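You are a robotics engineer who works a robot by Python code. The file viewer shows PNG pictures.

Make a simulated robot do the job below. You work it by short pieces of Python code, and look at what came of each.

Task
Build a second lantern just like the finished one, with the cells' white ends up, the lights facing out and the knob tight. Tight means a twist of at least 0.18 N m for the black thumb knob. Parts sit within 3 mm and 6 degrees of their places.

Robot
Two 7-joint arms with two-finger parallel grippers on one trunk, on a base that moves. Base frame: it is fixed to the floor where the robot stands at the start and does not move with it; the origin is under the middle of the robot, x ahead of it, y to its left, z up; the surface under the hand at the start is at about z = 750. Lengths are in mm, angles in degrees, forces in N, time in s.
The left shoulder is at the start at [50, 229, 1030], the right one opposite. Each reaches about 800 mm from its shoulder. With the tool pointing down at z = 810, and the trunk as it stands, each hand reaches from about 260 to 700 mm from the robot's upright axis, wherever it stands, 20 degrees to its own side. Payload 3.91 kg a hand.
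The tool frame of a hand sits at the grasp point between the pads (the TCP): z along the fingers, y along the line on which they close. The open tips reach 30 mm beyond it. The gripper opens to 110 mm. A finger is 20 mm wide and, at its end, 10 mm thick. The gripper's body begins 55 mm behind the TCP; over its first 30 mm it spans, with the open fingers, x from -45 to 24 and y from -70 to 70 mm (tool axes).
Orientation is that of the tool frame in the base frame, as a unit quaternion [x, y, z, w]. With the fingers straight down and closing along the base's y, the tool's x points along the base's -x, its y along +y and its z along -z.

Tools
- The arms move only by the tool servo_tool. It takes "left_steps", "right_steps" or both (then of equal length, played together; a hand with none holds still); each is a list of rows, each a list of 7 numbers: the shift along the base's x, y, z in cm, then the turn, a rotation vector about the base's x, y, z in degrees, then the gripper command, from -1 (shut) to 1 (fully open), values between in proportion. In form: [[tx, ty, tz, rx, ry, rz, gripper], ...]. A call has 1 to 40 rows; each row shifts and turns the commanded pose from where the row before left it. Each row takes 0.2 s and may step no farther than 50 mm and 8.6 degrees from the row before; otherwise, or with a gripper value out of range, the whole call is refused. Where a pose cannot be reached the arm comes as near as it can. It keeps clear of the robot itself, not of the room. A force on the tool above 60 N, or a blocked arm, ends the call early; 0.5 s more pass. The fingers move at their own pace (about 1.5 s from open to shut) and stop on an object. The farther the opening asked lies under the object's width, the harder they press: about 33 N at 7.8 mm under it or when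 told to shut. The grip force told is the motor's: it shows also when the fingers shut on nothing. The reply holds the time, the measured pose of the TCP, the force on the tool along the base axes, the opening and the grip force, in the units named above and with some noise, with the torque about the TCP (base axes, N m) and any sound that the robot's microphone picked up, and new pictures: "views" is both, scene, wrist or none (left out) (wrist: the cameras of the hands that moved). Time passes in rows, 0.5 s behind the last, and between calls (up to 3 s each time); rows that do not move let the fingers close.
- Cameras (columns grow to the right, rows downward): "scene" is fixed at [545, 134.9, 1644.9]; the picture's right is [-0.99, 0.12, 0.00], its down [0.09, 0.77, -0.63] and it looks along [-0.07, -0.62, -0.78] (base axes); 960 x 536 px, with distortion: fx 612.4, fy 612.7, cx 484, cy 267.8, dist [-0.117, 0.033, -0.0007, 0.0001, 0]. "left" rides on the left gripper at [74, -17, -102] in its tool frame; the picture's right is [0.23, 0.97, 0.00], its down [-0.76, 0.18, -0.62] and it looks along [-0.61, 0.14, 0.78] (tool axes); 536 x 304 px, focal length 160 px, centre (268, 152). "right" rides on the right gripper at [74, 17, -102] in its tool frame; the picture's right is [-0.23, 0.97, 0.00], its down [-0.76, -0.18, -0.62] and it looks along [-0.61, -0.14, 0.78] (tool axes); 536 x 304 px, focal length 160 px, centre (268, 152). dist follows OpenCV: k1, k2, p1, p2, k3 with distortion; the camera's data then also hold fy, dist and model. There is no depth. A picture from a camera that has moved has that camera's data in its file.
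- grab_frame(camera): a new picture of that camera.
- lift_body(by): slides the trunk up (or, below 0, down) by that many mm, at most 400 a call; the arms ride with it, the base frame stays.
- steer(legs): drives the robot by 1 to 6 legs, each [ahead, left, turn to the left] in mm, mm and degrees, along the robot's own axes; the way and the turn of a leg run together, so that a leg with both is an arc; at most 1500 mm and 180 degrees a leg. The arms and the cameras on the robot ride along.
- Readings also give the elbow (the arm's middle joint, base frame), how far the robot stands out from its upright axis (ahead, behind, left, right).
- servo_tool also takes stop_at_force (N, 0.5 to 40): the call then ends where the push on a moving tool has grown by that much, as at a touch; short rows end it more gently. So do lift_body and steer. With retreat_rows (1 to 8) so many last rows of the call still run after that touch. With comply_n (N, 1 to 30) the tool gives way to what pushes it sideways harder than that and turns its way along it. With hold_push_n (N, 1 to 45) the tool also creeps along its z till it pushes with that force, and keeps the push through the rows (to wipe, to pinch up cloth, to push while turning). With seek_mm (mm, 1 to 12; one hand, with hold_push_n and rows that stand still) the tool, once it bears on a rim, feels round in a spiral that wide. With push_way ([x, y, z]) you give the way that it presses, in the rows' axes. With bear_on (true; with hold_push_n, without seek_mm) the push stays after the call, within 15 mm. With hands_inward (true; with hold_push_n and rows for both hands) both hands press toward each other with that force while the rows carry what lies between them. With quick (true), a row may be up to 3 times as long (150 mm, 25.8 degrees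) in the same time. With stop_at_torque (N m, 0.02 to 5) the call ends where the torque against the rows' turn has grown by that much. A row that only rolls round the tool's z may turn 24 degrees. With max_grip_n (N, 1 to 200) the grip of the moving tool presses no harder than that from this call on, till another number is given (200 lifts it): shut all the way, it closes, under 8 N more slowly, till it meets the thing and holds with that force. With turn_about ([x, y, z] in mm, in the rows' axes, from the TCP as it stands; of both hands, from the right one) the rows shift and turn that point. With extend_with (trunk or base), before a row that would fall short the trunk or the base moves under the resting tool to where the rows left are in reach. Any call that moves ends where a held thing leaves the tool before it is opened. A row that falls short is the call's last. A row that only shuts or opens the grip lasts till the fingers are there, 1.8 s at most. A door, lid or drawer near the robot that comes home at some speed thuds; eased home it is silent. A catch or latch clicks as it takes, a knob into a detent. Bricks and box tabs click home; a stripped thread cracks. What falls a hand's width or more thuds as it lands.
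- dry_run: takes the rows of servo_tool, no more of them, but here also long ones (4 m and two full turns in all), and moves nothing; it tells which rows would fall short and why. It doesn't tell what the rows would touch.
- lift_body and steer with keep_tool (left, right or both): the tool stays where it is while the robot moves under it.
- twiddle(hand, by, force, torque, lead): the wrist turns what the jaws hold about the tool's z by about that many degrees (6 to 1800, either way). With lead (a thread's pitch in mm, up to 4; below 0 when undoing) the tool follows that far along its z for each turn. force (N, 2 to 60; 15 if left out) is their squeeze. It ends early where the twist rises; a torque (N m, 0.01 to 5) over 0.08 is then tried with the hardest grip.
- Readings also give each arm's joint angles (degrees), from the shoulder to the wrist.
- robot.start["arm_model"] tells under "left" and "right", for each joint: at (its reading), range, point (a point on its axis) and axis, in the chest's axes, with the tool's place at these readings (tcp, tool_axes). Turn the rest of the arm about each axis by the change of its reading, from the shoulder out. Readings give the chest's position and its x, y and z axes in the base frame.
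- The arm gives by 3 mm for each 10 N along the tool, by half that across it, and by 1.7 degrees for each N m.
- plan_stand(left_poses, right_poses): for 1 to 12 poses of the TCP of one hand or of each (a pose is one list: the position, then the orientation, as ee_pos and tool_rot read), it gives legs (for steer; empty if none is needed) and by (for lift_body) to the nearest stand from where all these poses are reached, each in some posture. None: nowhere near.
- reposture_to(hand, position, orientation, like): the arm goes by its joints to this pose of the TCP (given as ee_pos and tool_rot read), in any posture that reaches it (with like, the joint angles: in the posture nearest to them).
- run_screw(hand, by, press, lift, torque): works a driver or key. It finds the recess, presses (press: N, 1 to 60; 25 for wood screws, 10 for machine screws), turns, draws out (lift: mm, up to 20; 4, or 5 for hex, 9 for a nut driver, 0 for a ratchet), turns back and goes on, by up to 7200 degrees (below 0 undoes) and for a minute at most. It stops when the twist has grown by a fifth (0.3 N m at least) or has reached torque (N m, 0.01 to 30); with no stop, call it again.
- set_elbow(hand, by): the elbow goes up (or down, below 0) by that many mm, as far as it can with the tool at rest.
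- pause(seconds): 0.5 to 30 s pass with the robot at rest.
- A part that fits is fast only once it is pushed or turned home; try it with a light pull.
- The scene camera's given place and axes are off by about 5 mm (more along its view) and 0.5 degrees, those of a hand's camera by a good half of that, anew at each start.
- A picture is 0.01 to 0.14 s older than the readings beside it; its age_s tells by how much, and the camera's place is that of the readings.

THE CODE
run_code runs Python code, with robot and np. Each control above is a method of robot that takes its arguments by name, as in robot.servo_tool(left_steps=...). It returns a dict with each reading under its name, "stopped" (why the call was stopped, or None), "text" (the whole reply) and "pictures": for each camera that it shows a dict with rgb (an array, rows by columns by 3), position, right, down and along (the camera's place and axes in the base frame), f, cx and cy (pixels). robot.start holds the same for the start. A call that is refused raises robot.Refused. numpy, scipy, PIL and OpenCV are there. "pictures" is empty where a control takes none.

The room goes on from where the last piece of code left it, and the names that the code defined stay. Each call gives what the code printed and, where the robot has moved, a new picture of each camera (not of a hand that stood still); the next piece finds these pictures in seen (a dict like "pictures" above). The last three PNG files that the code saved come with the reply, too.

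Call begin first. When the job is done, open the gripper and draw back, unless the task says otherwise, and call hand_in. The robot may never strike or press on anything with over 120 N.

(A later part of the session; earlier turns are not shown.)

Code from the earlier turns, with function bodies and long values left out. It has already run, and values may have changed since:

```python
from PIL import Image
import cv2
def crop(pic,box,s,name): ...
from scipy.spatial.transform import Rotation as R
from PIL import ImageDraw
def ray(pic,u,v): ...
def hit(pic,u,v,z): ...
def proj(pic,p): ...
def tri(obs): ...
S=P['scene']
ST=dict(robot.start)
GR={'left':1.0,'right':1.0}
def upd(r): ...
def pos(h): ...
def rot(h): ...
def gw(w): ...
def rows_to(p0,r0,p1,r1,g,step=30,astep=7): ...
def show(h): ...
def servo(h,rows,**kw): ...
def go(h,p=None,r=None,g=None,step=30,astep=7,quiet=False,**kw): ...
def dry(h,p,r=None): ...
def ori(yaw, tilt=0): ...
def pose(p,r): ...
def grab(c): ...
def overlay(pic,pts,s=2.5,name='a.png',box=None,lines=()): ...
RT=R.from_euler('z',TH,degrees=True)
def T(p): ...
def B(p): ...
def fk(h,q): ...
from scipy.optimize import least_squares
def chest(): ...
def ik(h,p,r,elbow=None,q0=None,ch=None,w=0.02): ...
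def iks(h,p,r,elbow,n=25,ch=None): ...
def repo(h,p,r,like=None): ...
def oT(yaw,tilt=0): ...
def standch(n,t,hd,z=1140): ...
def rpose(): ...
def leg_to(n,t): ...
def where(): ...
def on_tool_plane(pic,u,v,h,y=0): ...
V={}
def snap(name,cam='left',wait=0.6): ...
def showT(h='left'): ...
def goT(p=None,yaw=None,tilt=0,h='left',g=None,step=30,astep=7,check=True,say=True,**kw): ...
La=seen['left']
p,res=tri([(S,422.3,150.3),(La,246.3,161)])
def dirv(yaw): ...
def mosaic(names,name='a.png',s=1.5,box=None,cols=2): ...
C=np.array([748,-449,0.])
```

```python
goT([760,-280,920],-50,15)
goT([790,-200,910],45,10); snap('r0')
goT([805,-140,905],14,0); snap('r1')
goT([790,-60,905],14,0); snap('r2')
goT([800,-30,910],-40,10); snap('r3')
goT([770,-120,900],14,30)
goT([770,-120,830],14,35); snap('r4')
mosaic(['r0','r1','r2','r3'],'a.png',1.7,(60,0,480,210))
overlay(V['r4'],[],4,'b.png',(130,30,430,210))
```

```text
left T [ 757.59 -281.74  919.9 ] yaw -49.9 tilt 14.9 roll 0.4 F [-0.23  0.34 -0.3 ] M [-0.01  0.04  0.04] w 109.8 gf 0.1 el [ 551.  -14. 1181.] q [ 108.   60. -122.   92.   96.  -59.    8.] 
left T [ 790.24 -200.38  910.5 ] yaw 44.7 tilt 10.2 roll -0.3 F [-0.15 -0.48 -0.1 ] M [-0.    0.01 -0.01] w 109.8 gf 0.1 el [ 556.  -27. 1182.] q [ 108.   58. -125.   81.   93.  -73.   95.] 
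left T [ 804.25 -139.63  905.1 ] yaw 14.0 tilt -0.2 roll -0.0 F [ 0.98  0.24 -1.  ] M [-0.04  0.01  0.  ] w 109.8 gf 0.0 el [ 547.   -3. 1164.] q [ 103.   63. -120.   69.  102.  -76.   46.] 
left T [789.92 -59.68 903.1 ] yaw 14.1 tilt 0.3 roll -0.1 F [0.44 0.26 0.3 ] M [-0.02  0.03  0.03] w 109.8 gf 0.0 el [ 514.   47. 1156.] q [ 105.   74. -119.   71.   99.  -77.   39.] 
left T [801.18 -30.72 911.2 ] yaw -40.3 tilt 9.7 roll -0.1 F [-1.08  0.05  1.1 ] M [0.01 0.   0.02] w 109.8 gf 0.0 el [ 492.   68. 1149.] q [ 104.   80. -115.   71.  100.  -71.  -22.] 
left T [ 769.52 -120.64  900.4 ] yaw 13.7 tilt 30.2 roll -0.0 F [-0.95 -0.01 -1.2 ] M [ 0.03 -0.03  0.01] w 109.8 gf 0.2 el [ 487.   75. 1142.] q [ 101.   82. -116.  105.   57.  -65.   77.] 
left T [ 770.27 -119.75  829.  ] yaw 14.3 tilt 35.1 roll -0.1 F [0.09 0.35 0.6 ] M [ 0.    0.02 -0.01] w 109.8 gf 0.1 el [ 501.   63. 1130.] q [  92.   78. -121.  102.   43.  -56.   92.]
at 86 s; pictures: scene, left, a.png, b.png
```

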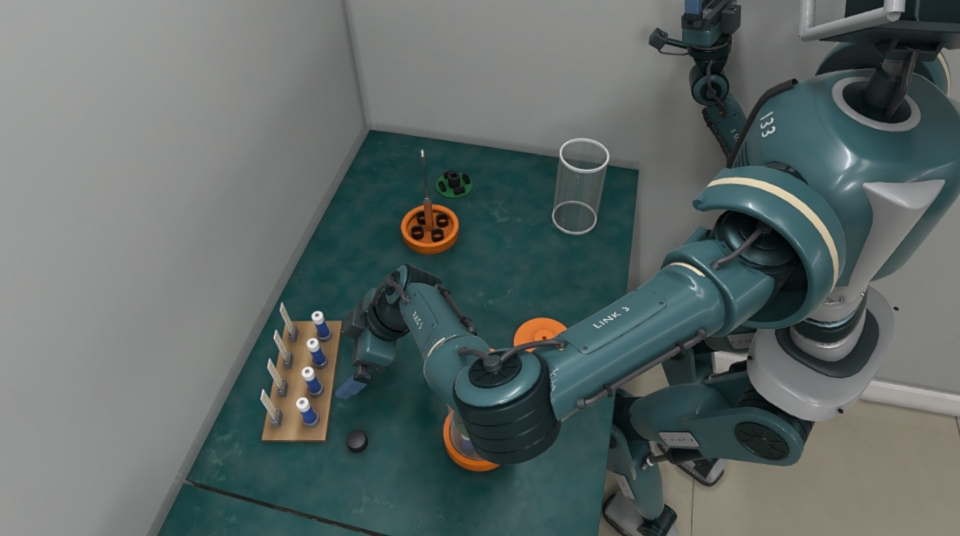

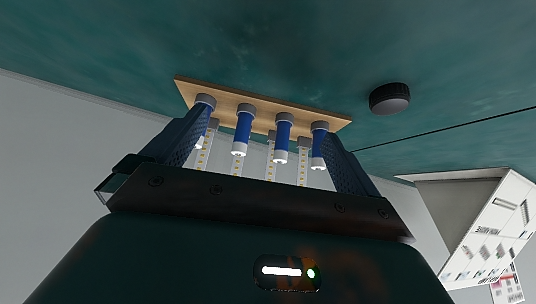

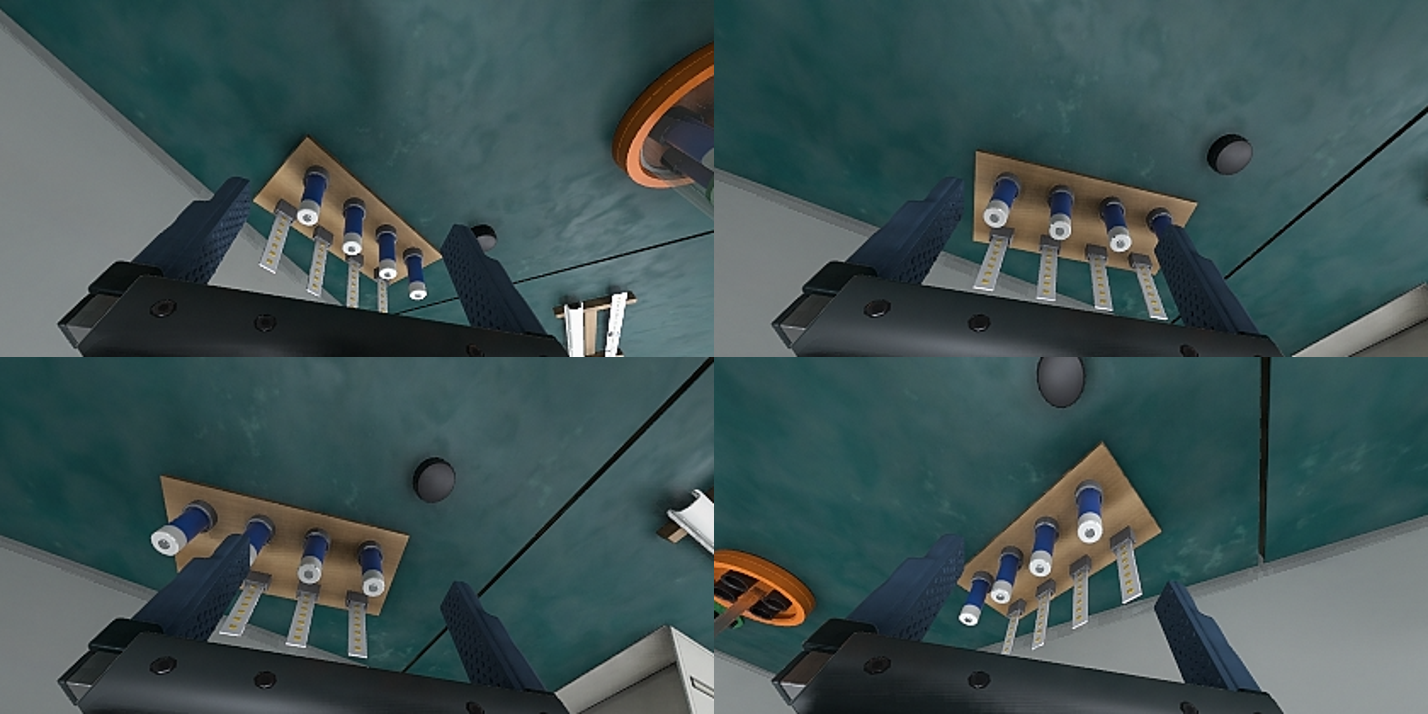

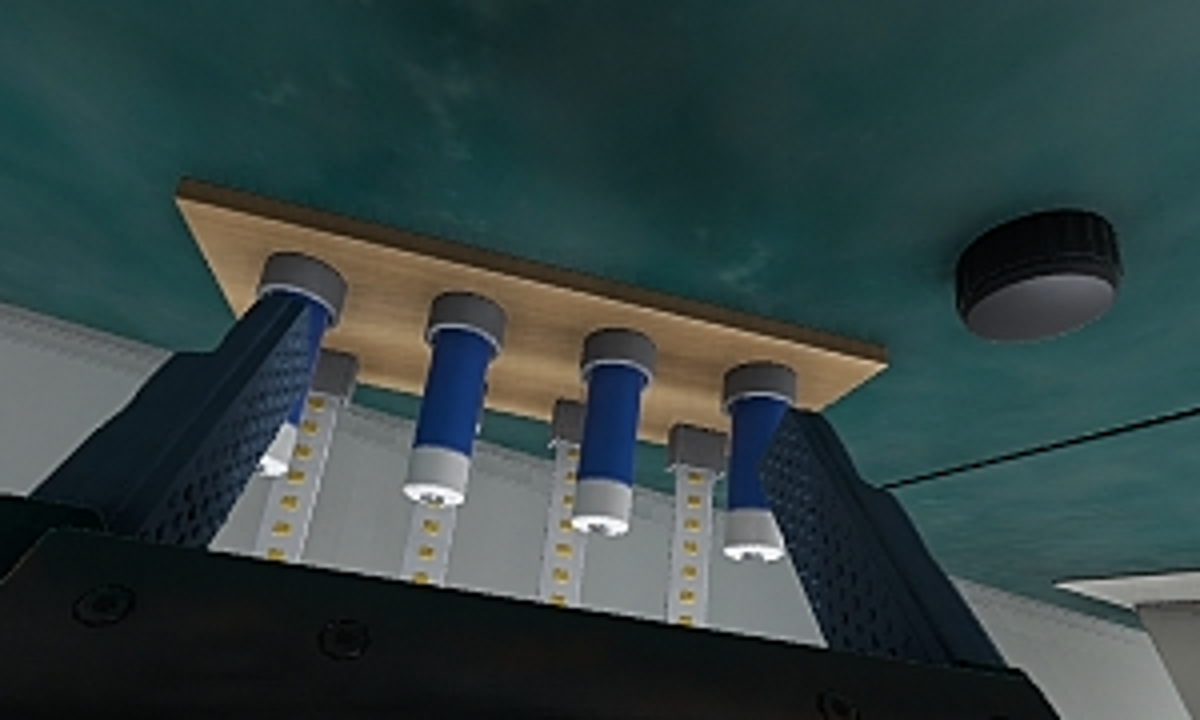

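```python
from scipy.ndimage import map_coordinates, gaussian_filter
CAL={'left':np.zeros(7),'right':np.zeros(7),'scene':np.zeros(7)}
RTm=RT.as_matrix()
def camT(pic,cal=None):
    cal=CAL[pic.get('cam','scene')] if cal is None else cal
    M=np.stack([pic['right'],pic['down'],pic['along']],1); U,_,Vt=np.linalg.svd(M); M=RTm.T@U@Vt
    o=RTm.T@pic['position']+M@cal[:3]; M=M@R.from_rotvec(np.radians(cal[3:6])).as_matrix()
    q=dict(pic); q.update(position=o,right=M[:,0],down=M[:,1],along=M[:,2],f=pic['f']+cal[6],cx=pic['cx']-0.5,cy=pic['cy']-0.5)
    return q
def pj(pic,p,cal=None): return proj(camT(pic,cal),p)
def circ(c,r,z,n=60,a0=0,a1=360):
    a=np.radians(np.linspace(a0,a1,n,endpoint=(a1-a0<360))); return np.stack([c[0]+r*np.cos(a),c[1]+r*np.sin(a),np.full(n,z)],1)
def seg(a,b,n=20,m=0.06): 
    s=np.linspace(m,1-m,n)[:,None]; return np.array(a)*(1-s)+np.array(b)*s
def gmask(pic):
    m=np.ones(pic['rgb'].shape[:2],np.uint8)
    if pic.get('cam')=='left':
        cv2.fillPoly(m,[np.array([[0,304],[0,230],[90,185],[140,158],[390,193],[420,240],[536,304]])],0)
        w=pic['w']/2
        for s in (1,-1):
            for pts in ([[x,s*y,z] for x in(-11,11) for y in(w-1,w+11) for z in(31,-10)],[[x,s*y,z] for x in(-12,12) for y in(w-1,w+19) for z in(3,-55)]):
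                uv=pj(pic,T(pic['rot'].apply(pts)+pic['tcp'])); cv2.fillConvexPoly(m,cv2.convexHull(uv.round().astype(np.int32)),0)
        m=cv2.erode(m,np.ones((3,3),np.uint8))
    return m
def chan(pic,ch):
    im=pic['rgb'].astype(float); return im@np.array(ch,float)
def edges(pic,P,ch,pol,rng_=3,thr=6,ref=None,mask=True):
    # P: polyline (N,3). pol>0: brighter on the side of ref (or either if pol==0)
    uv=pj(pic,P); t=np.gradient(uv,axis=0); t/=np.linalg.norm(t,axis=1)[:,None]+1e-9; n=np.stack([-t[:,1],t[:,0]],1)
    if ref is not None:
        sgn=np.sign(((pj(pic,ref)-uv)*n).sum(1)); n=n*sgn[:,None]
    I=chan(pic,ch); s=np.arange(-rng_-0.5,rng_+0.51,0.125); out=[]; m=gmask(pic) if mask else np.ones(I.shape)
    Ic=__import__('scipy.ndimage').ndimage.spline_filter(I,3)
    for i in range(len(P)):
        u,v=uv[i]
        if not(4<u<I.shape[1]-5 and 4<v<I.shape[0]-5) or not m[int(round(v)),int(round(u))]: continue
        pr=0
        for k in (-0.7,0,0.7):
            q=uv[i]+k*t[i]+s[:,None]*n[i]; pr=pr+map_coordinates(Ic,[q[:,1],q[:,0]],order=3,prefilter=False,mode='nearest')/3
        g=pr[8:]-pr[:-8]; g=np.abs(g) if pol==0 else g*pol; k=int(np.argmax(g))
        if g[k]<thr or k==0 or k==len(g)-1: continue
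        d=0.5*(g[k-1]-g[k+1])/(g[k-1]-2*g[k]+g[k+1]-1e-9)
        out.append((i,*(uv[i]+(s[k+4]+d*0.125)*n[i]),*n[i]))
    return np.array(out).reshape(-1,5)
def draw(name,curves,s=4,box=None,pts=(),pad=25,dots=()):
    pic=V[name] if isinstance(name,str) else name
    if box is None:
        uv=np.vstack([np.atleast_2d(pj(pic,c)) for c in list(curves)+list(pts)]); a=uv.min(0)-pad; b=uv.max(0)+pad
        box=(int(max(0,a[0])),int(max(0,a[1])),int(min(pic['rgb'].shape[1],b[0])),int(min(pic['rgb'].shape[0],b[1])))
    im=overlay(camT(pic),list(pts),s,None,box,lines=curves); d=ImageDraw.Draw(im)
    for u,v in dots:
        x,y=(u+.5-box[0])*s,(v+.5-box[1])*s; d.ellipse((x-1,y-1,x+1,y+1),fill='cyan')
    return im
cd={'r0':{1:(307,216),2:(352,246),3:(387,273),4:(418,295)},'r1':{1:(281,216),2:(346,230),3:(407,243)},'r2':{1:(166,186),3:(310,217),4:(372,230)},'r3':{1:(255,261),2:(286,238),3:(327,210),4:(376,175)}}
def dotc(pic,u,v,r=2.2):
    I=chan(pic,[.33,.33,.33])
    for it in range(6):
        g=np.arange(-r,r+.01,.25); X,Y=np.meshgrid(g,g); k=X**2+Y**2<=r*r
        val=map_coordinates(I,[v+Y[k],u+X[k]],order=1); w=np.clip(np.percentile(val,75)-val,0,None)
        u+=(w*X[k]).sum()/w.sum(); v+=(w*Y[k]).sum()/w.sum()
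    return u,v
DOT=[]
for n,d in cd.items():
    for k,(x,y) in d.items():
        u,v=x/1.7+60-.5,y/1.7-.5; u2,v2=dotc(V[n],u,v); DOT.append((n,k,u2,v2)); print(n,k,round(u2-u,1),round(v2-v,1),end=' | ')
cell={}
for k in range(1,5):
    cell[k],res=tri([(camT(V[n]),u,v) for n,kk,u,v in DOT if kk==k]); print(k,cell[k],res)
cor={}
for k,ob in {'a':[('r0',307,139),('r1',977-714,153),('r2',161,478-357)],'b':[('r1',1197-714,204),('r2',409,536-357),('r3',1102-714,445-357)],'c':[('r2',381,614-357),('r3',1162-714,531-357)],'d':[('r0',254,201),('r1',974-714,241)]}.items():
    cor[k],res=tri([(camT(V[n]),x/1.7+60-.5,y/1.7-.5) for n,x,y in ob]); print(k,cor[k],res)
mosaic([draw(n,[circ(C,52,772),circ(C,43,772)],4) for n in ('b0','b1','b2','b3','b4','b5')],'a.png',cols=3)
```

```text
r0 1 -0.2 1.4 | r0 2 -0.4 2.0 | r0 3 0.2 1.2 | r0 4 -0.1 1.8 | r1 1 -0.7 1.3 | r1 2 -0.8 0.5 | r1 3 -0.6 0.8 | r2 1 -0.6 1.9 | r2 3 -0.5 0.8 | r2 4 0.1 1.0 | r3 1 -0.6 1.4 | r3 2 0.1 1.8 | r3 3 -0.5 1.8 | r3 4 1.1 1.0 | 1 [ 856.14 -177.81  824.06] [array([ 0.3, -0.1]), array([ 0.4, -0.4]), array([-1. , -0.3]), array([0.6, 0.3])]
2 [ 843.74 -128.29  824.42] [array([-0.2, -0.3]), array([ 0.5, -0.2]), array([0. , 0.4])]
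3 [831.8  -77.52 824.3 ] [array([-0. , -0.3]), array([ 0.7, -0.5]), array([-0.5,  0.5]), array([0.2, 0.4])]
4 [819.1  -26.93 825.47] [array([ 0.2, -0.9]), array([1.2, 0.8]), array([-0.6,  1.1])]
a [ 840.88 -212.63  759.9 ] [array([-0.1,  0.1]), array([ 0. , -0.6]), array([0.1, 0.5])]
b [788.46  -2.58 759.24] [array([ 0.4, -0.8]), array([-0.1,  0.5]), array([0.2, 0.6])]
c [880.73  21.97 760.05] [array([-0.1,  0.4]), array([-0.2, -0.5])]
d [ 936.39 -189.33  759.01] [array([-0.2,  0.2]), array([ 0.1, -0.3])]
at 86 s; pictures: a.png
```

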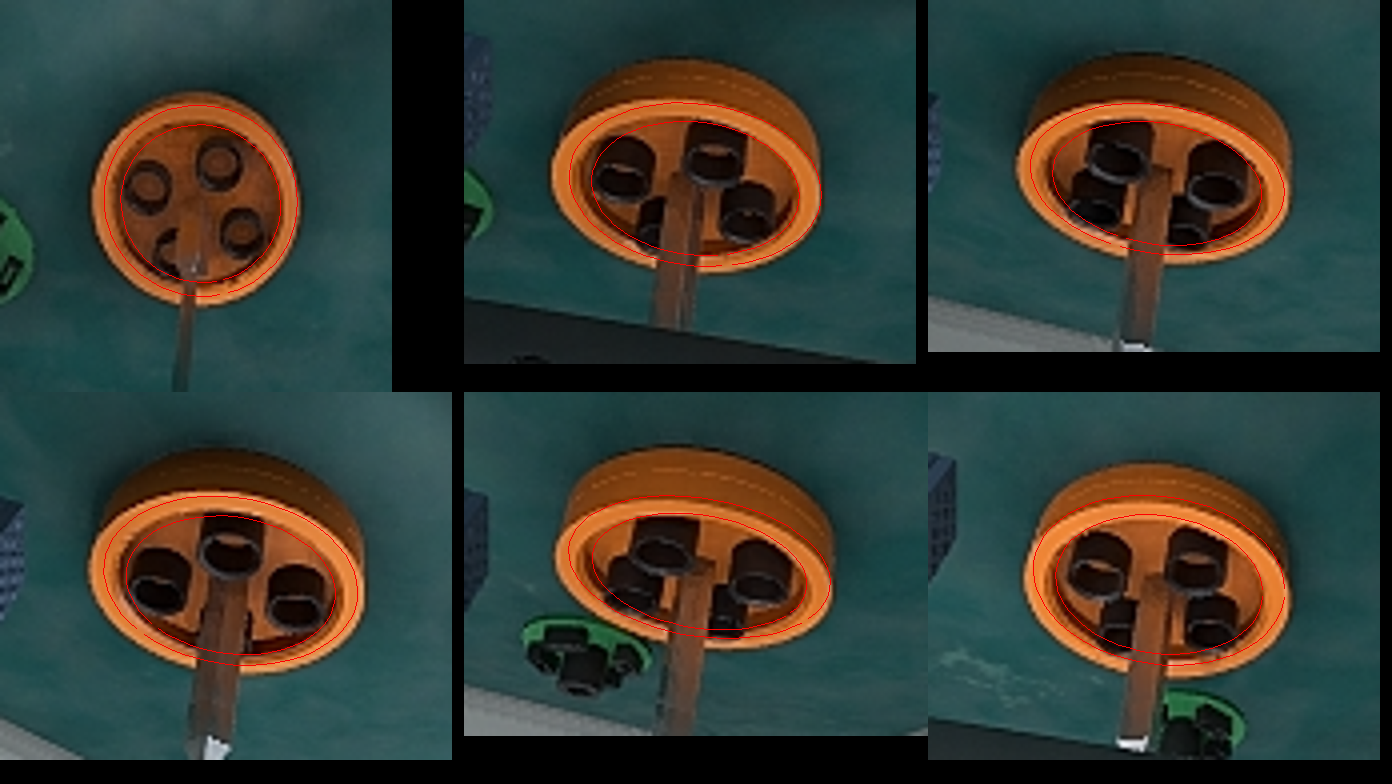

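```python
def fit(model,x0,free=None,calib=False,rngs=(4,3,2,1.5,1.5),prior=None,verbose=True,fs=0.3):
    # model(x)-> list of (views, curve, refpoints or None, channel, pol, thr)
    x=dict(x0); keys=list(free or x.keys()); prior=prior or {}
    for rg in rngs:
        obs=[]
        for fi,(vs,Pc,ref,ch,pol,thr) in enumerate(model(x)):
            for n in vs:
                e=edges(V[n],Pc,ch,pol,rg,thr,ref)
                if len(e): obs.append((fi,n,e))
        def res(v):
            xx=dict(x); xx.update(zip(keys,v[:len(keys)])); m=model(xx); cal=v[len(keys):] if calib else None
            cams={n:camT(V[n],cal if V[n]['cam']=='left' else None) for n in {o[1] for o in obs}}
            r=[((np.atleast_2d(proj(cams[n],m[fi][1][e[:,0].astype(int)]))-e[:,1:3])*e[:,3:5]).sum(1) for fi,n,e in obs]
            r.append(np.array([(xx[k]-x0[k])/s*0.3 for k,s in prior.items()]))
            if calib: r.append(cal/np.array([3,3,3,.4,.4,.4,.3])*0.3)
            return np.concatenate(r)
        v0=np.array([x[k] for k in keys]+(list(CAL['left']) if calib else []),float)
        s=least_squares(res,v0,loss='cauchy',f_scale=max(fs,rg/5),x_scale=1.0,diff_step=None)
        x.update(zip(keys,s.x[:len(keys)]))
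        if calib: CAL['left']=s.x[len(keys):].copy()
    r=s.fun; sd=1.48*np.median(np.abs(r))
    try: sig=np.sqrt(np.diag(np.linalg.inv(s.jac.T@s.jac)))*sd
    except Exception: sig=np.full(len(v0),np.nan)
    if verbose:
        print('n',len(r),'mad %.2f'%sd,' '.join('%s=%.2f(%.2f)'%(k,x[k],sig[i]) for i,k in enumerate(keys)))
        if calib: print('cal',CAL['left'],sig[len(keys):])
    fit.obs=obs
    return x
RED=[1,0,0]; GRAY=[.33,.33,.33]; OR=[1,0,-1]
def m_ring(x,vs):
    c=(x['bx'],x['by']); rm=(x['R1']+x['R2'])/2
    return [(vs,circ(c,x['R1'],x['bz'],80),circ(c,rm,x['bz'],80),RED,1,15),(vs,circ(c,x['R2'],x['bz'],70),circ(c,rm,x['bz'],70),RED,1,15)]
def rect(c,yaw,a,b,z):
    u=dirv(yaw);v=dirv(yaw+90);c=np.array([c[0],c[1],z]); return [c-a*u-b*v,c+a*u-b*v,c+a*u+b*v,c-a*u+b*v]
def m_rack(x,vs):
    k=rect((x['rx'],x['ry']),x['ryaw'],x['ra'],x['rb'],x['rz']); k2=rect((x['rx'],x['ry']),x['ryaw'],x['ra']-3,x['rb']-3,x['rz'])
    out=[(vs,seg(k[i],k[(i+1)%4],n),seg(k2[i],k2[(i+1)%4],n),RED,1,15) for i,n in zip(range(4),(20,40,20,40))]
    for i in range(1,5):
        c=(x['c%dx'%i],x['c%dy'%i]); out.append(([v for v in vs if v!='r4' and v!='b0'],circ(c,x['cr'],x['cz'],24),circ(c,x['cr']-2,x['cz'],24),GRAY,1,15))
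    return out
X=dict(bx=748,by=-449,bz=773,R1=55,R2=45.5,rx=862,ry=-95.5,ryaw=14,ra=48.5,rb=108.5,rz=759.5,cr=9,cz=824)
for i in range(1,5): X['c%dx'%i],X['c%dy'%i]=cell[i][:2]
bv=['b0','b1','b2','b3','b4','b5']; rv=['r0','r1','r2','r3','r4','b0']
mod=lambda x:m_ring(x,bv)+m_rack(x,rv)
X=fit(mod,X,rngs=(3,2))
X=fit(mod,X,calib=True,rngs=(2,1.5,1.5))
mosaic([draw(n,[f[1] for f in m_ring(X,[])],4) for n in bv],'a.png',cols=3)
mosaic([draw(n,[f[1] for f in m_rack(X,[])],4,pad=8) for n in rv[:4]],'b.png',cols=2)
```

```text
n 1750 mad 0.50 bx=746.70(0.10) by=-450.90(0.09) bz=775.34(0.10) R1=54.90(0.08) R2=45.83(0.12) rx=861.84(0.18) ry=-96.29(0.15) ryaw=13.85(0.09) ra=49.89(0.12) rb=109.15(0.14) rz=759.45(0.17) cr=8.82(0.08) cz=822.99(0.17) c1x=855.42(0.31) c1y=-177.46(0.18) c2x=843.55(0.29) c2y=-127.29(0.23) c3x=830.87(0.26) c3y=-77.14(0.18) c4x=818.11(0.21) c4y=-27.14(0.19)
n 1673 mad 0.26 bx=746.82(0.06) by=-450.89(0.06) bz=773.37(0.24) R1=55.26(0.06) R2=46.66(0.07) rx=860.57(0.12) ry=-96.61(0.09) ryaw=14.22(0.04) ra=49.88(0.06) rb=109.15(0.09) rz=758.12(0.21) cr=8.94(0.04) cz=820.83(0.29) c1x=855.52(0.12) c1y=-177.91(0.13) c2x=843.03(0.15) c2y=-127.21(0.12) c3x=830.24(0.12) c3y=-76.91(0.11) c4x=817.26(0.13) c4y=-26.58(0.15)
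cal [ 0.52 -1.5  -0.78  0.06  0.05 -0.36  0.36] [0.15 0.34 0.58 0.04 0.03 0.02 0.33]
at 86 s; pictures: a.png, b.png
```

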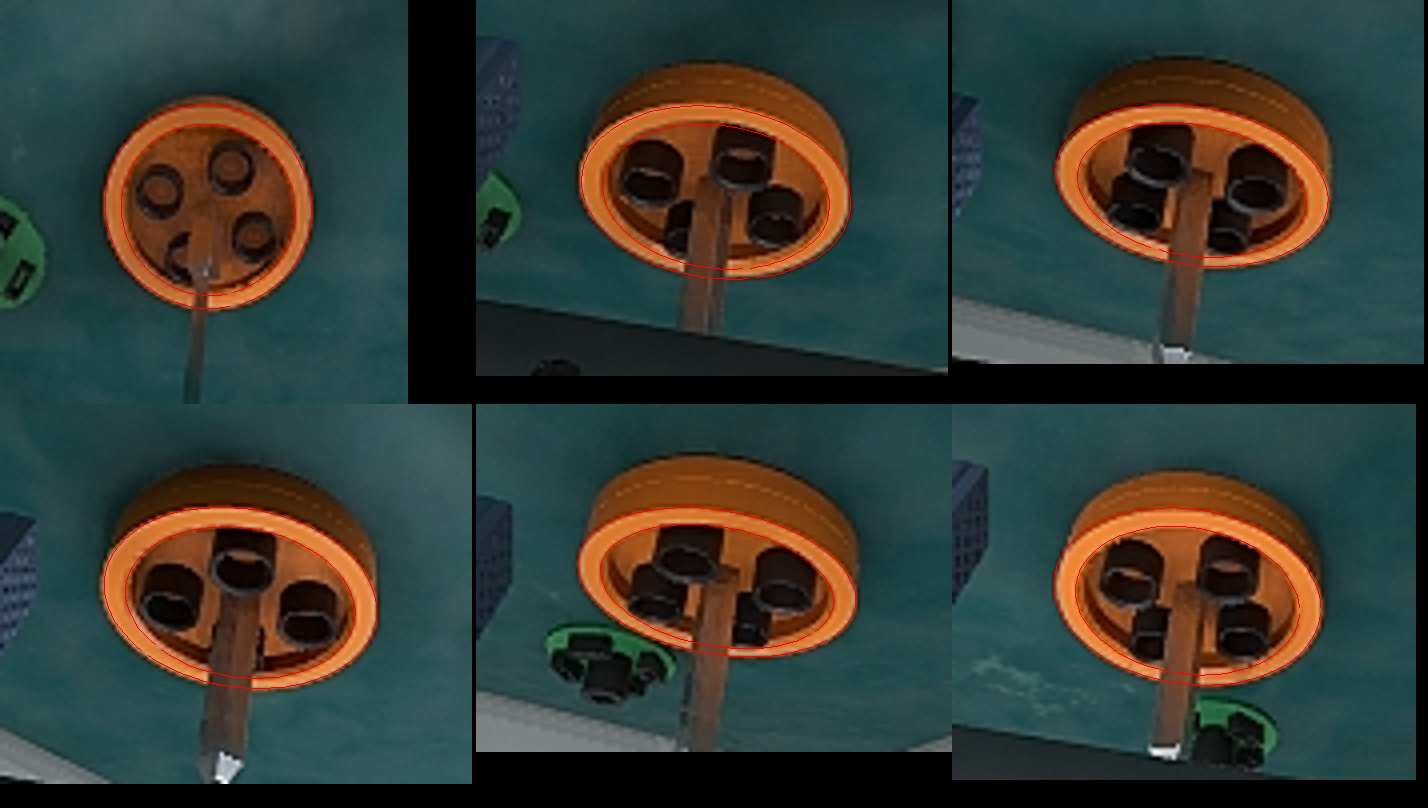

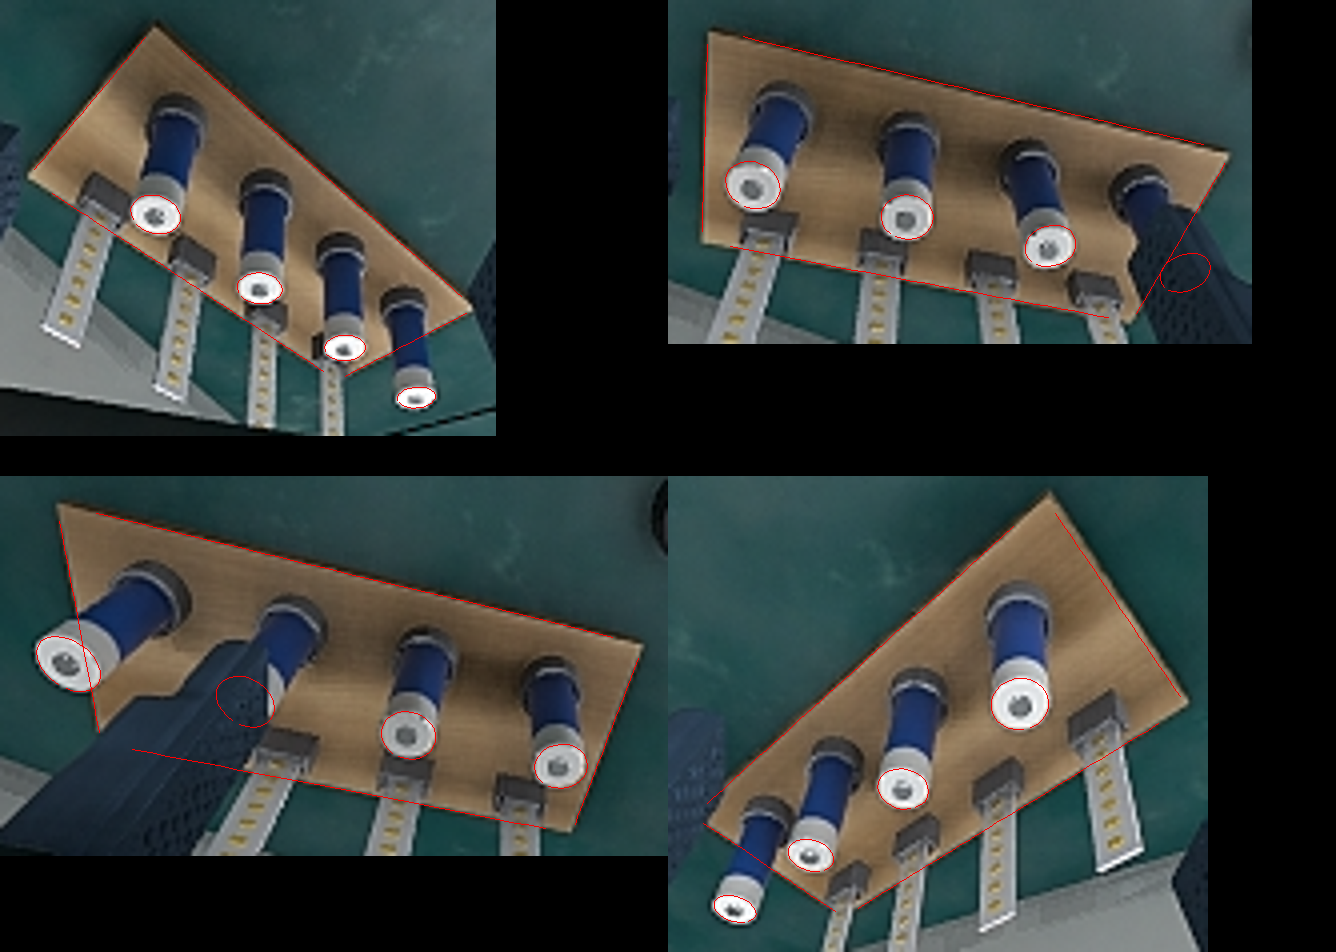

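```python
def report(model,x):
    m=model(x)
    for fi,n,e in fit.obs:
        r=((np.atleast_2d(pj(V[n],m[fi][1][e[:,0].astype(int)]))-e[:,1:3])*e[:,3:5]).sum(1)
        print('%d:%s n%d %.2f/%.2f'%(fi,n,len(r),np.median(r),np.std(r)),end='; ')
    print()
report(mod,X)
draw('r3',[f[1] for f in m_rack(X,[])],10,(250,40,340,150)).save('a.png')
mosaic([draw(n,[],9,None,[[X['bx']+dx,X['by']+dy,770] for dx,dy in((45,0),(-45,0),(0,45),(0,-45))],pad=6) for n in ('b0','b1','b3','b5')],'b.png',cols=2)
```

```text
0:b0 n74 0.08/0.33; 0:b1 n76 -0.09/0.60; 0:b2 n76 0.06/0.25; 0:b3 n75 0.09/0.28; 0:b4 n76 -0.04/0.15; 0:b5 n76 -0.08/0.37; 1:b0 n68 0.12/0.57; 1:b1 n52 0.04/0.71; 1:b2 n43 -0.08/0.50; 1:b3 n57 -0.08/0.67; 1:b4 n47 -0.06/0.49; 1:b5 n55 0.38/0.52; 2:r0 n18 0.40/0.09; 2:r1 n20 -0.07/0.16; 2:r2 n10 0.01/0.10; 2:r3 n11 -0.05/0.10; 2:r4 n12 -0.34/0.09; 2:b0 n20 0.03/0.11; 3:r0 n33 0.08/0.23; 3:r1 n30 0.32/0.29; 3:r2 n18 -0.19/0.13; 3:r3 n35 -0.19/0.46; 3:r4 n17 0.09/0.15; 3:b0 n30 -0.06/0.67; 4:r0 n14 -0.00/0.16; 4:r1 n5 0.10/0.02; 4:r2 n20 -0.09/0.06; 4:r3 n11 1.40/0.14; 4:r4 n6 -0.32/0.11; 4:b0 n15 0.12/0.13; 5:r0 n38 0.03/0.04; 5:r1 n40 -0.69/0.11; 5:r2 n40 0.07/0.12; 5:r3 n32 0.08/0.12; 5:r4 n40 -0.10/0.14; 5:b0 n40 0.07/0.04; 6:r0 n24 -0.06/0.13; 6:r1 n24 -0.00/0.63; 6:r2 n24 0.07/0.27; 6:r3 n24 0.16/0.12; 7:r0 n24 -0.03/0.16; 7:r1 n24 -0.07/0.34; 7:r3 n24 -0.02/0.26; 8:r0 n24 0.04/0.08; 8:r1 n24 -0.27/0.47; 8:r2 n24 -0.00/0.28; 8:r3 n24 -0.09/0.21; 9:r0 n24 0.14/0.16; 9:r2 n24 -0.12/0.35; 9:r3 n24 -0.05/0.26;
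at 86 s; pictures: a.png, b.png
```

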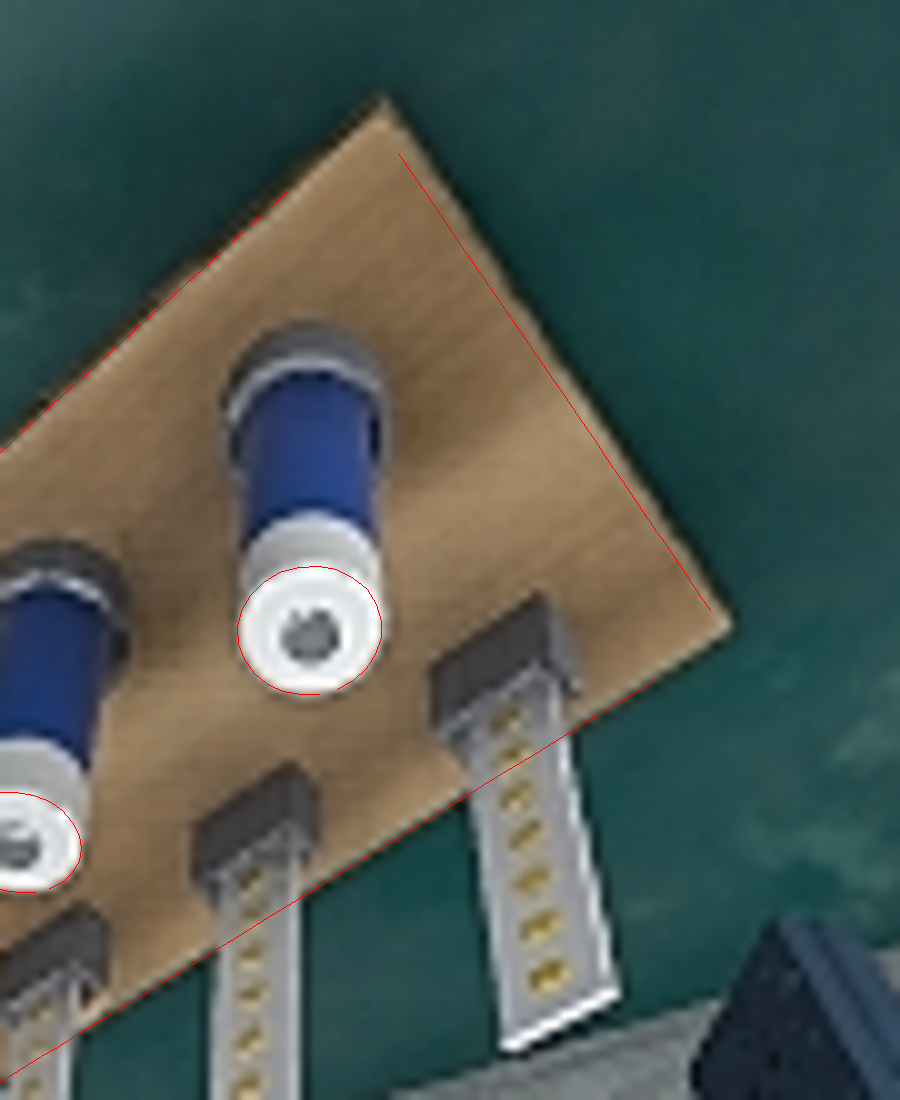

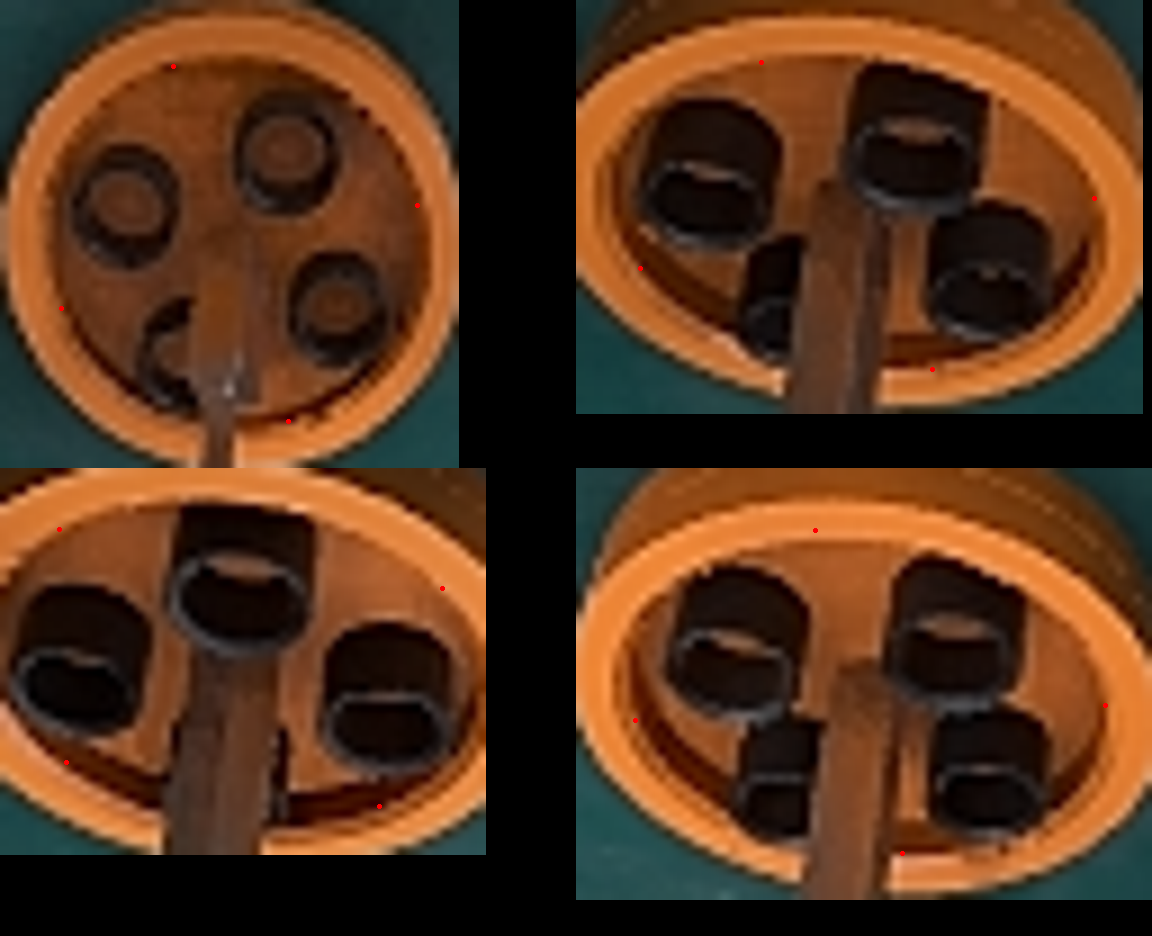

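```python
def azi(n,c):
    o=camT(V[n])['position']; return np.degrees(np.arctan2(o[1]-c[1],o[0]-c[0]))
def sock(x,k): return np.array([x['bx'],x['by'],0])+x['Rs']*dirv(x['sa']+90*k)
def m_sock(x,vs):
    out=[]
    for n in vs:
        for k in range(4):
            c=sock(x,k); a=azi(n,c)
            near=np.cos(np.radians(x['sa']+90*k-a))
            if near<-0.85: continue
            if near<0.6 or n=='b0': out.append(([n],circ(c,x['so'],x['zf'],14,a-80,a+80),circ(c,x['so']-3,x['zf'],14,a-80,a+80),RED,-1,15))
            out.append(([n],circ(c,x['so'],x['zt'],14,a+100,a+260),circ(c,x['so']-3,x['zt'],14,a+100,a+260),RED,-1,12))
            for s in (-1,1):
                p=c+x['so']*dirv(a+s*87); q=c+(x['so']-3)*dirv(a+s*87)
                if n!='b0': out.append(([n],seg(p+[0,0,x['zf']],p+[0,0,x['zt']],5),seg(q+[0,0,x['zf']],q+[0,0,x['zt']],5),RED,-1,15))
    return out
def m_foot(x,vs):
    c=(x['bx'],x['by']); return [([n],circ(c,x['R1'],x['z0'],20,azi(n,c)-55,azi(n,c)+55),circ(c,x['R1'],x['z0']+3,20,azi(n,c)-55,azi(n,c)+55),OR,1,8) for n in vs]
X.update(Rs=27,sa=45,so=12,zf=762,zt=776,z0=750)
mod2=lambda x:m_sock(x,bv)+m_foot(x,bv[1:])
X=fit(mod2,X,free=['Rs','sa','so','zf','zt','z0'],rngs=(3,2,1.5,1))
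def sockcurves(x): return [circ(sock(x,k),x['so'],z,30,0,359.9) for k in range(4) for z in (x['zf'],x['zt'])]
mosaic([draw(n,sockcurves(X),7,None,pad=14) for n in bv],'b.png',cols=3)
print(tri([(camT(V['b0']),255.3,157.5),(camT(La|{'cam':'left'}),246.3,161)]))
```

```text
n 583 mad 0.42 Rs=27.88(0.11) sa=47.00(0.21) so=11.90(0.10) zf=761.55(0.22) zt=777.15(0.20) z0=751.83(0.15)
(array([ 786.09, -466.39,  915.32]), [array([0.5, 1.2]), array([-0.3, -0.7])])
at 86 s; pictures: b.png
```

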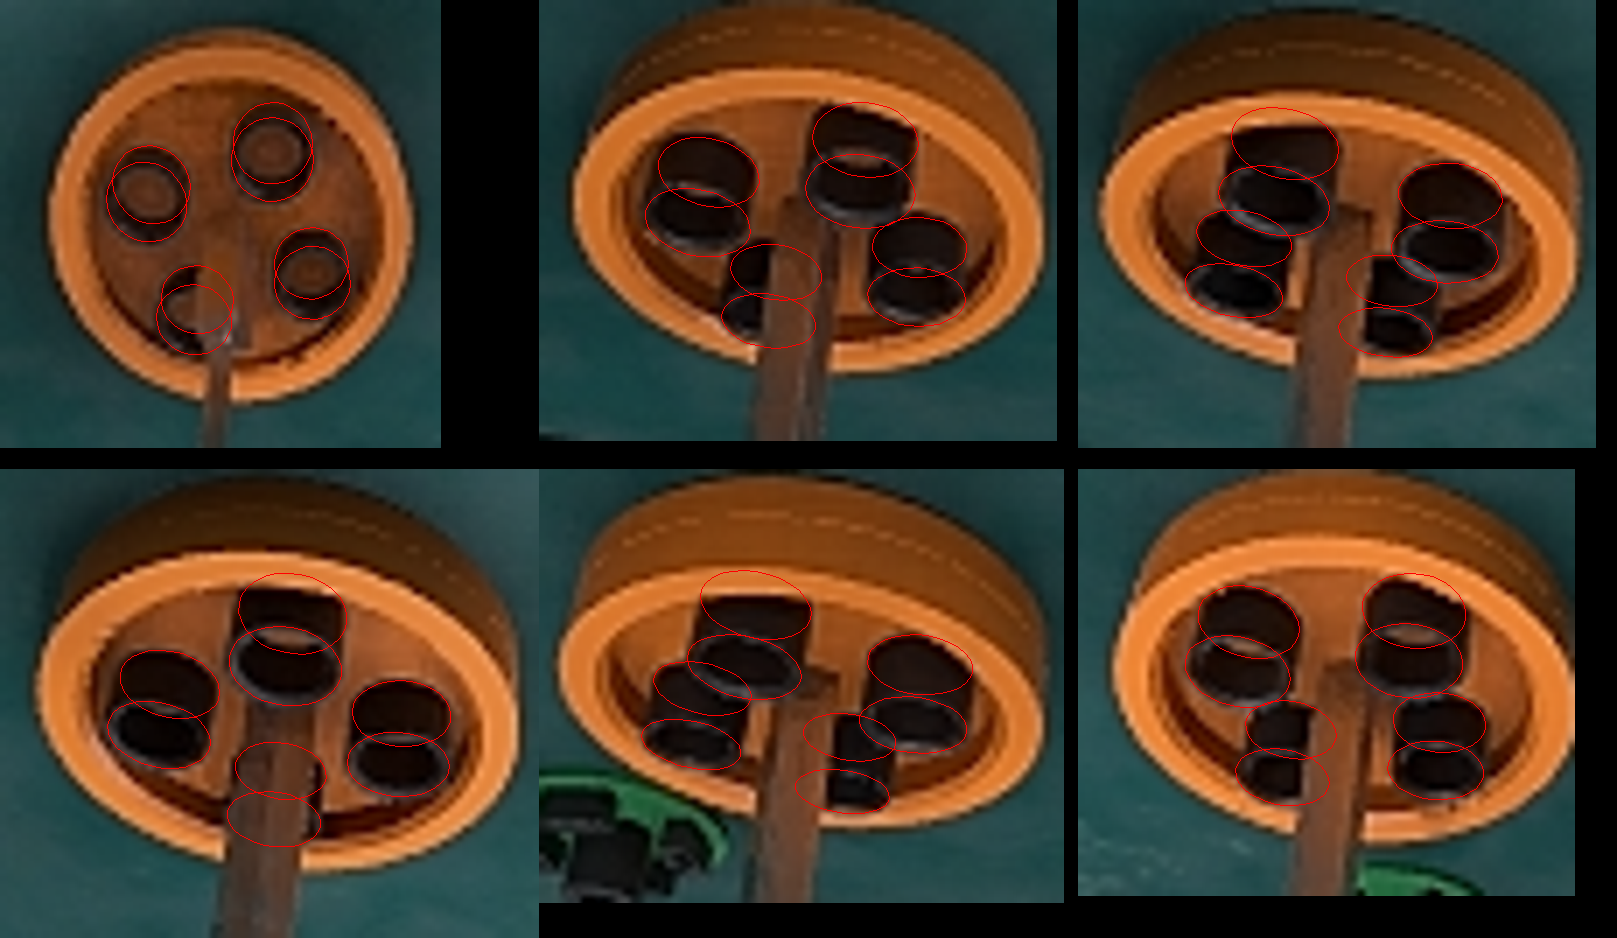

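```python
def zon(pic,u,v,c):
    o,d=ray(camT(pic),u,v); s=((np.array(c[:2])-o[:2])@d[:2])/(d[:2]@d[:2]); p=o+s*d; return p[2],np.linalg.norm(p[:2]-c[:2])
bc=np.array([X['bx'],X['by']]); print('rod top',zon(V['b0'],255.3,157.5,bc),'post top',zon(V['b3'],130+312/2.5,(915-500)/2.5,bc),zon(V['b3'],130+309/2.5,(932-500)/2.5,bc))
goT([770,-120,930],0,25)
goT([740,-60,1060],-60,10)
goT([600,60,1060],-100,15); snap('f0')
goT([590,60,930],-100,40); snap('f1')
goT([590,60,860],-100,50); snap('f2')
mosaic([draw(n,[],4,(170,40,370,200)) for n in ('f0','f1','f2')],'a.png',cols=2)
```

```text
rod top (np.float64(961.5389568232052), np.float64(0.17543720679567876)) post top (np.float64(840.7936056516019), np.float64(3.3683111764498315)) (np.float64(851.3746363016593), np.float64(2.962114570045912))
left T [ 771.17 -120.81  931.1 ] yaw -0.2 tilt 24.9 roll -0.1 F [ 0.03  0.22 -1.1 ] M [-0.02 -0.01 -0.01] w 109.8 gf 0.1 el [ 473.   82. 1142.] q [ 103.   85. -111.  102.   70.  -66.   52.] 
left T [ 742.27  -56.76 1060.9 ] yaw -60.2 tilt 10.1 roll 0.2 F [ 0.08 -0.82  0.6 ] M [ 0.02 -0.03  0.  ] w 109.8 gf 0.2 el [ 463.   91. 1152.] q [ 113.   87.  -94.   86.   95. -100.  -30.] 
left T [ 593.8    57.39 1059.1 ] yaw -99.8 tilt 14.9 roll 0.3 F [0.19 0.07 0.2 ] M [ 0.02  0.01 -0.01] w 109.8 gf 0.0 el [ 326.  146. 1122.] q [ 100.  115.  -76.   98.  105. -112.  -81.] 
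left T [593.2  57.6 929.3] yaw -99.9 tilt 40.0 roll -0.2 F [-0.9   1.06  0.4 ] M [ 0.01  0.03 -0.01] w 109.8 gf 0.0 el [ 320.  146. 1118.] q [  96.  116. -105.   84.  127.  -91. -105.] 
left T [588.82  61.04 859.8 ] yaw -100.1 tilt 50.1 roll -0.1 F [-0.07  0.19 -1.3 ] M [0.   0.   0.03] w 109.8 gf 0.1 el [ 352.  142. 1108.] q [ 103.  111. -127.   71.  140.  -88. -121.]
at 96 s; pictures: scene, left, a.png
```

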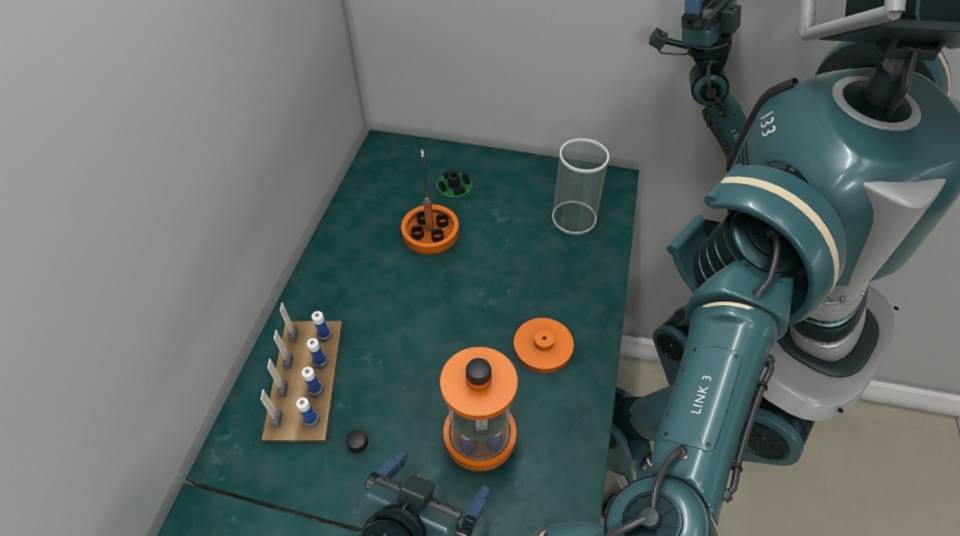

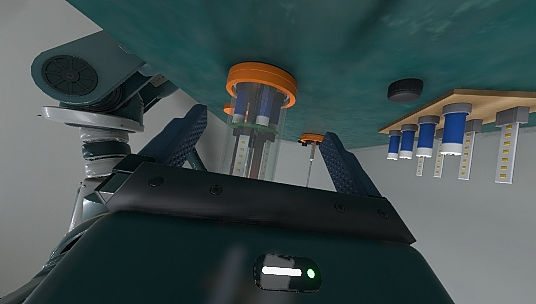

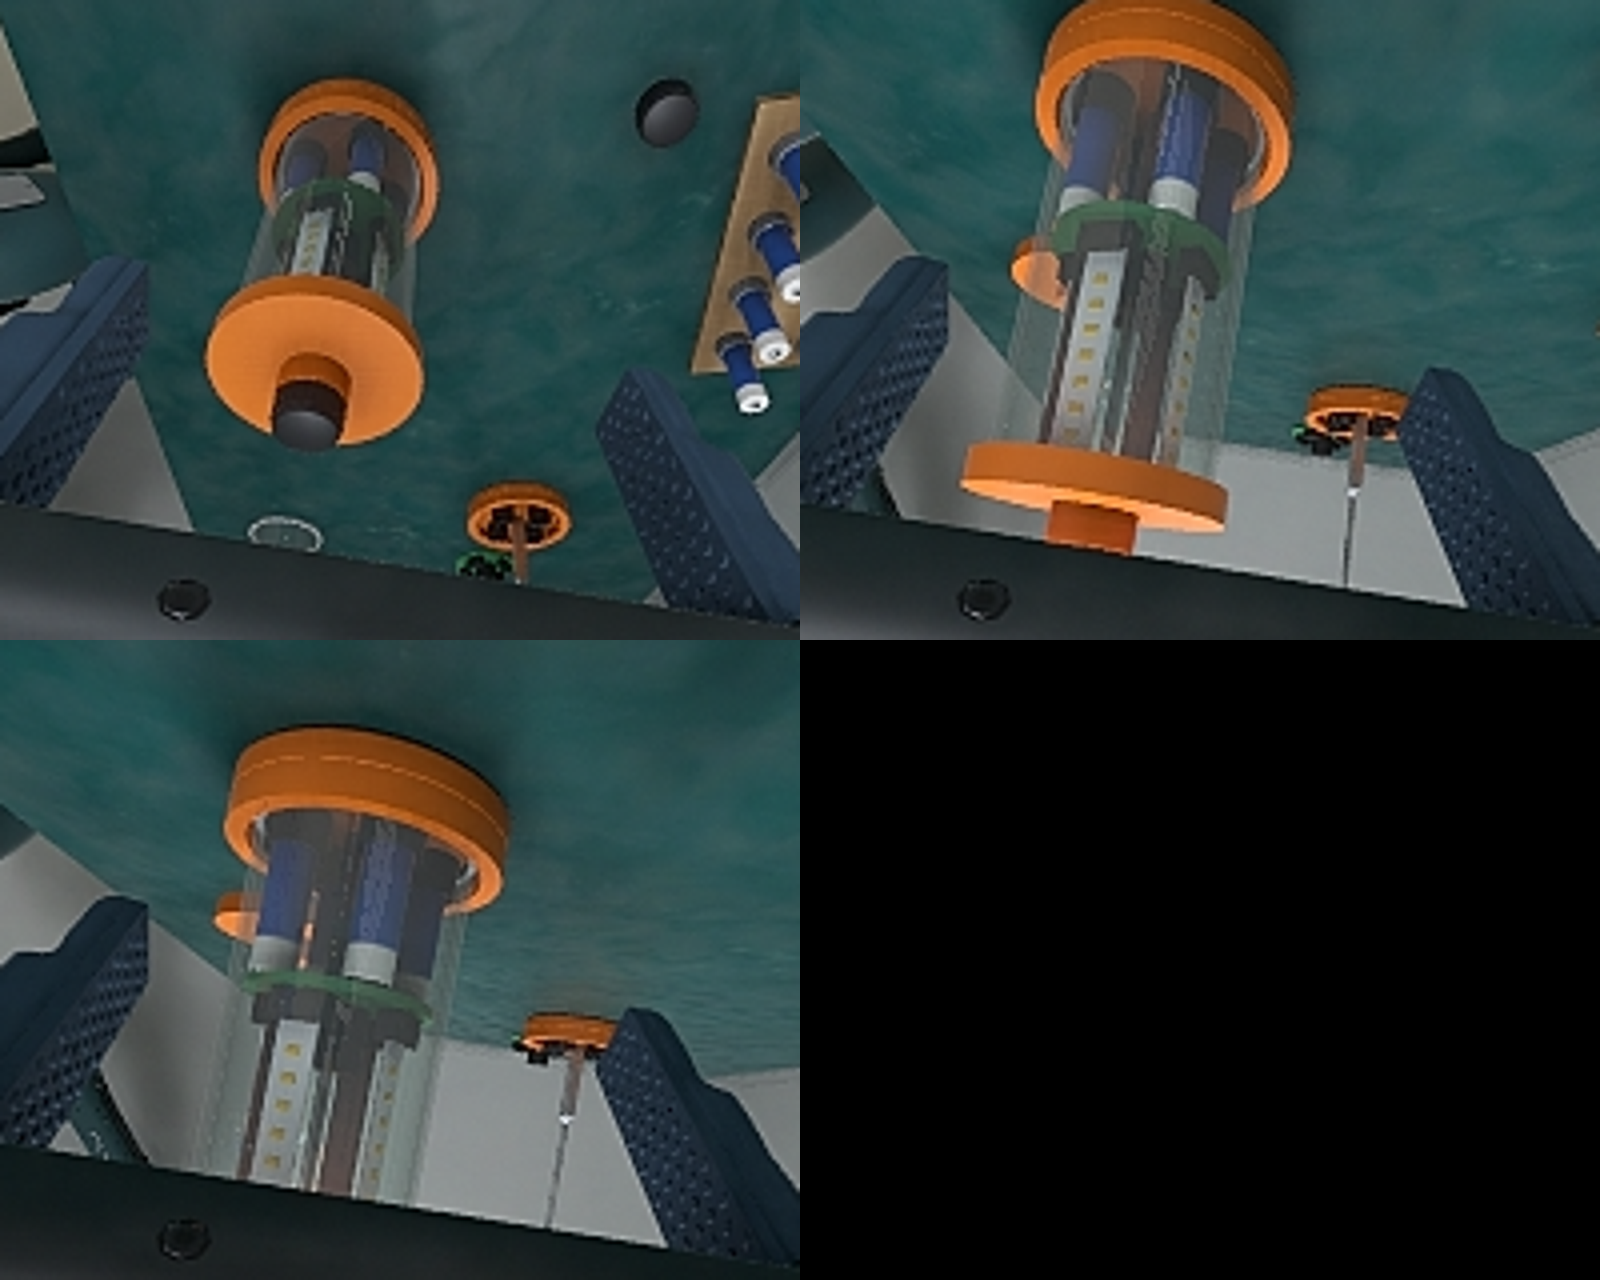

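```python
F=dict(bx=557,by=-58,bz=773.4,R1=55.26,R2=46.66)
fv=['f0','f1','f2']
def m_fring(x,vs):
    c=(x['bx'],x['by']); return [([n],circ(c,x['R1'],x['bz'],50,azi(n,c)-120,azi(n,c)+120),circ(c,x['R1']-4,x['bz'],50,azi(n,c)-120,azi(n,c)+120),RED,1,12) for n in vs]
F=fit(lambda x:m_fring(x,fv),F,free=['bx','by'],rngs=(5,3,2,1.5))
fc=(F['bx'],F['by'])
def hgt(n,u,v,r,c):
    # height of a point on the near side of a cylinder radius r about c
    o,d=ray(camT(V[n]),u,v); oc=o[:2]-np.array(c[:2]); a=d[:2]@d[:2]; b=oc@d[:2]; cc=oc@oc-r*r; s=(-b-np.sqrt(max(b*b-a*cc,0)))/a; return (o+s*d)[2]
cs=[circ(fc,55.2,773.4,60,0,359.9),circ(fc,40,829,60,0,359.9),circ(fc,54,935,60,0,359.9),circ(fc,54,923,60,0,359.9),circ(fc,18,950,60,0,359.9),circ(fc,18,968,60,0,359.9)]
mosaic([draw(n,cs,6,(210,40,310,190)) for n in fv],'a.png',cols=3)
```

```text
n 146 mad 0.36 bx=558.04(0.12) by=-62.97(0.22)
at 96 s; pictures: a.png
```

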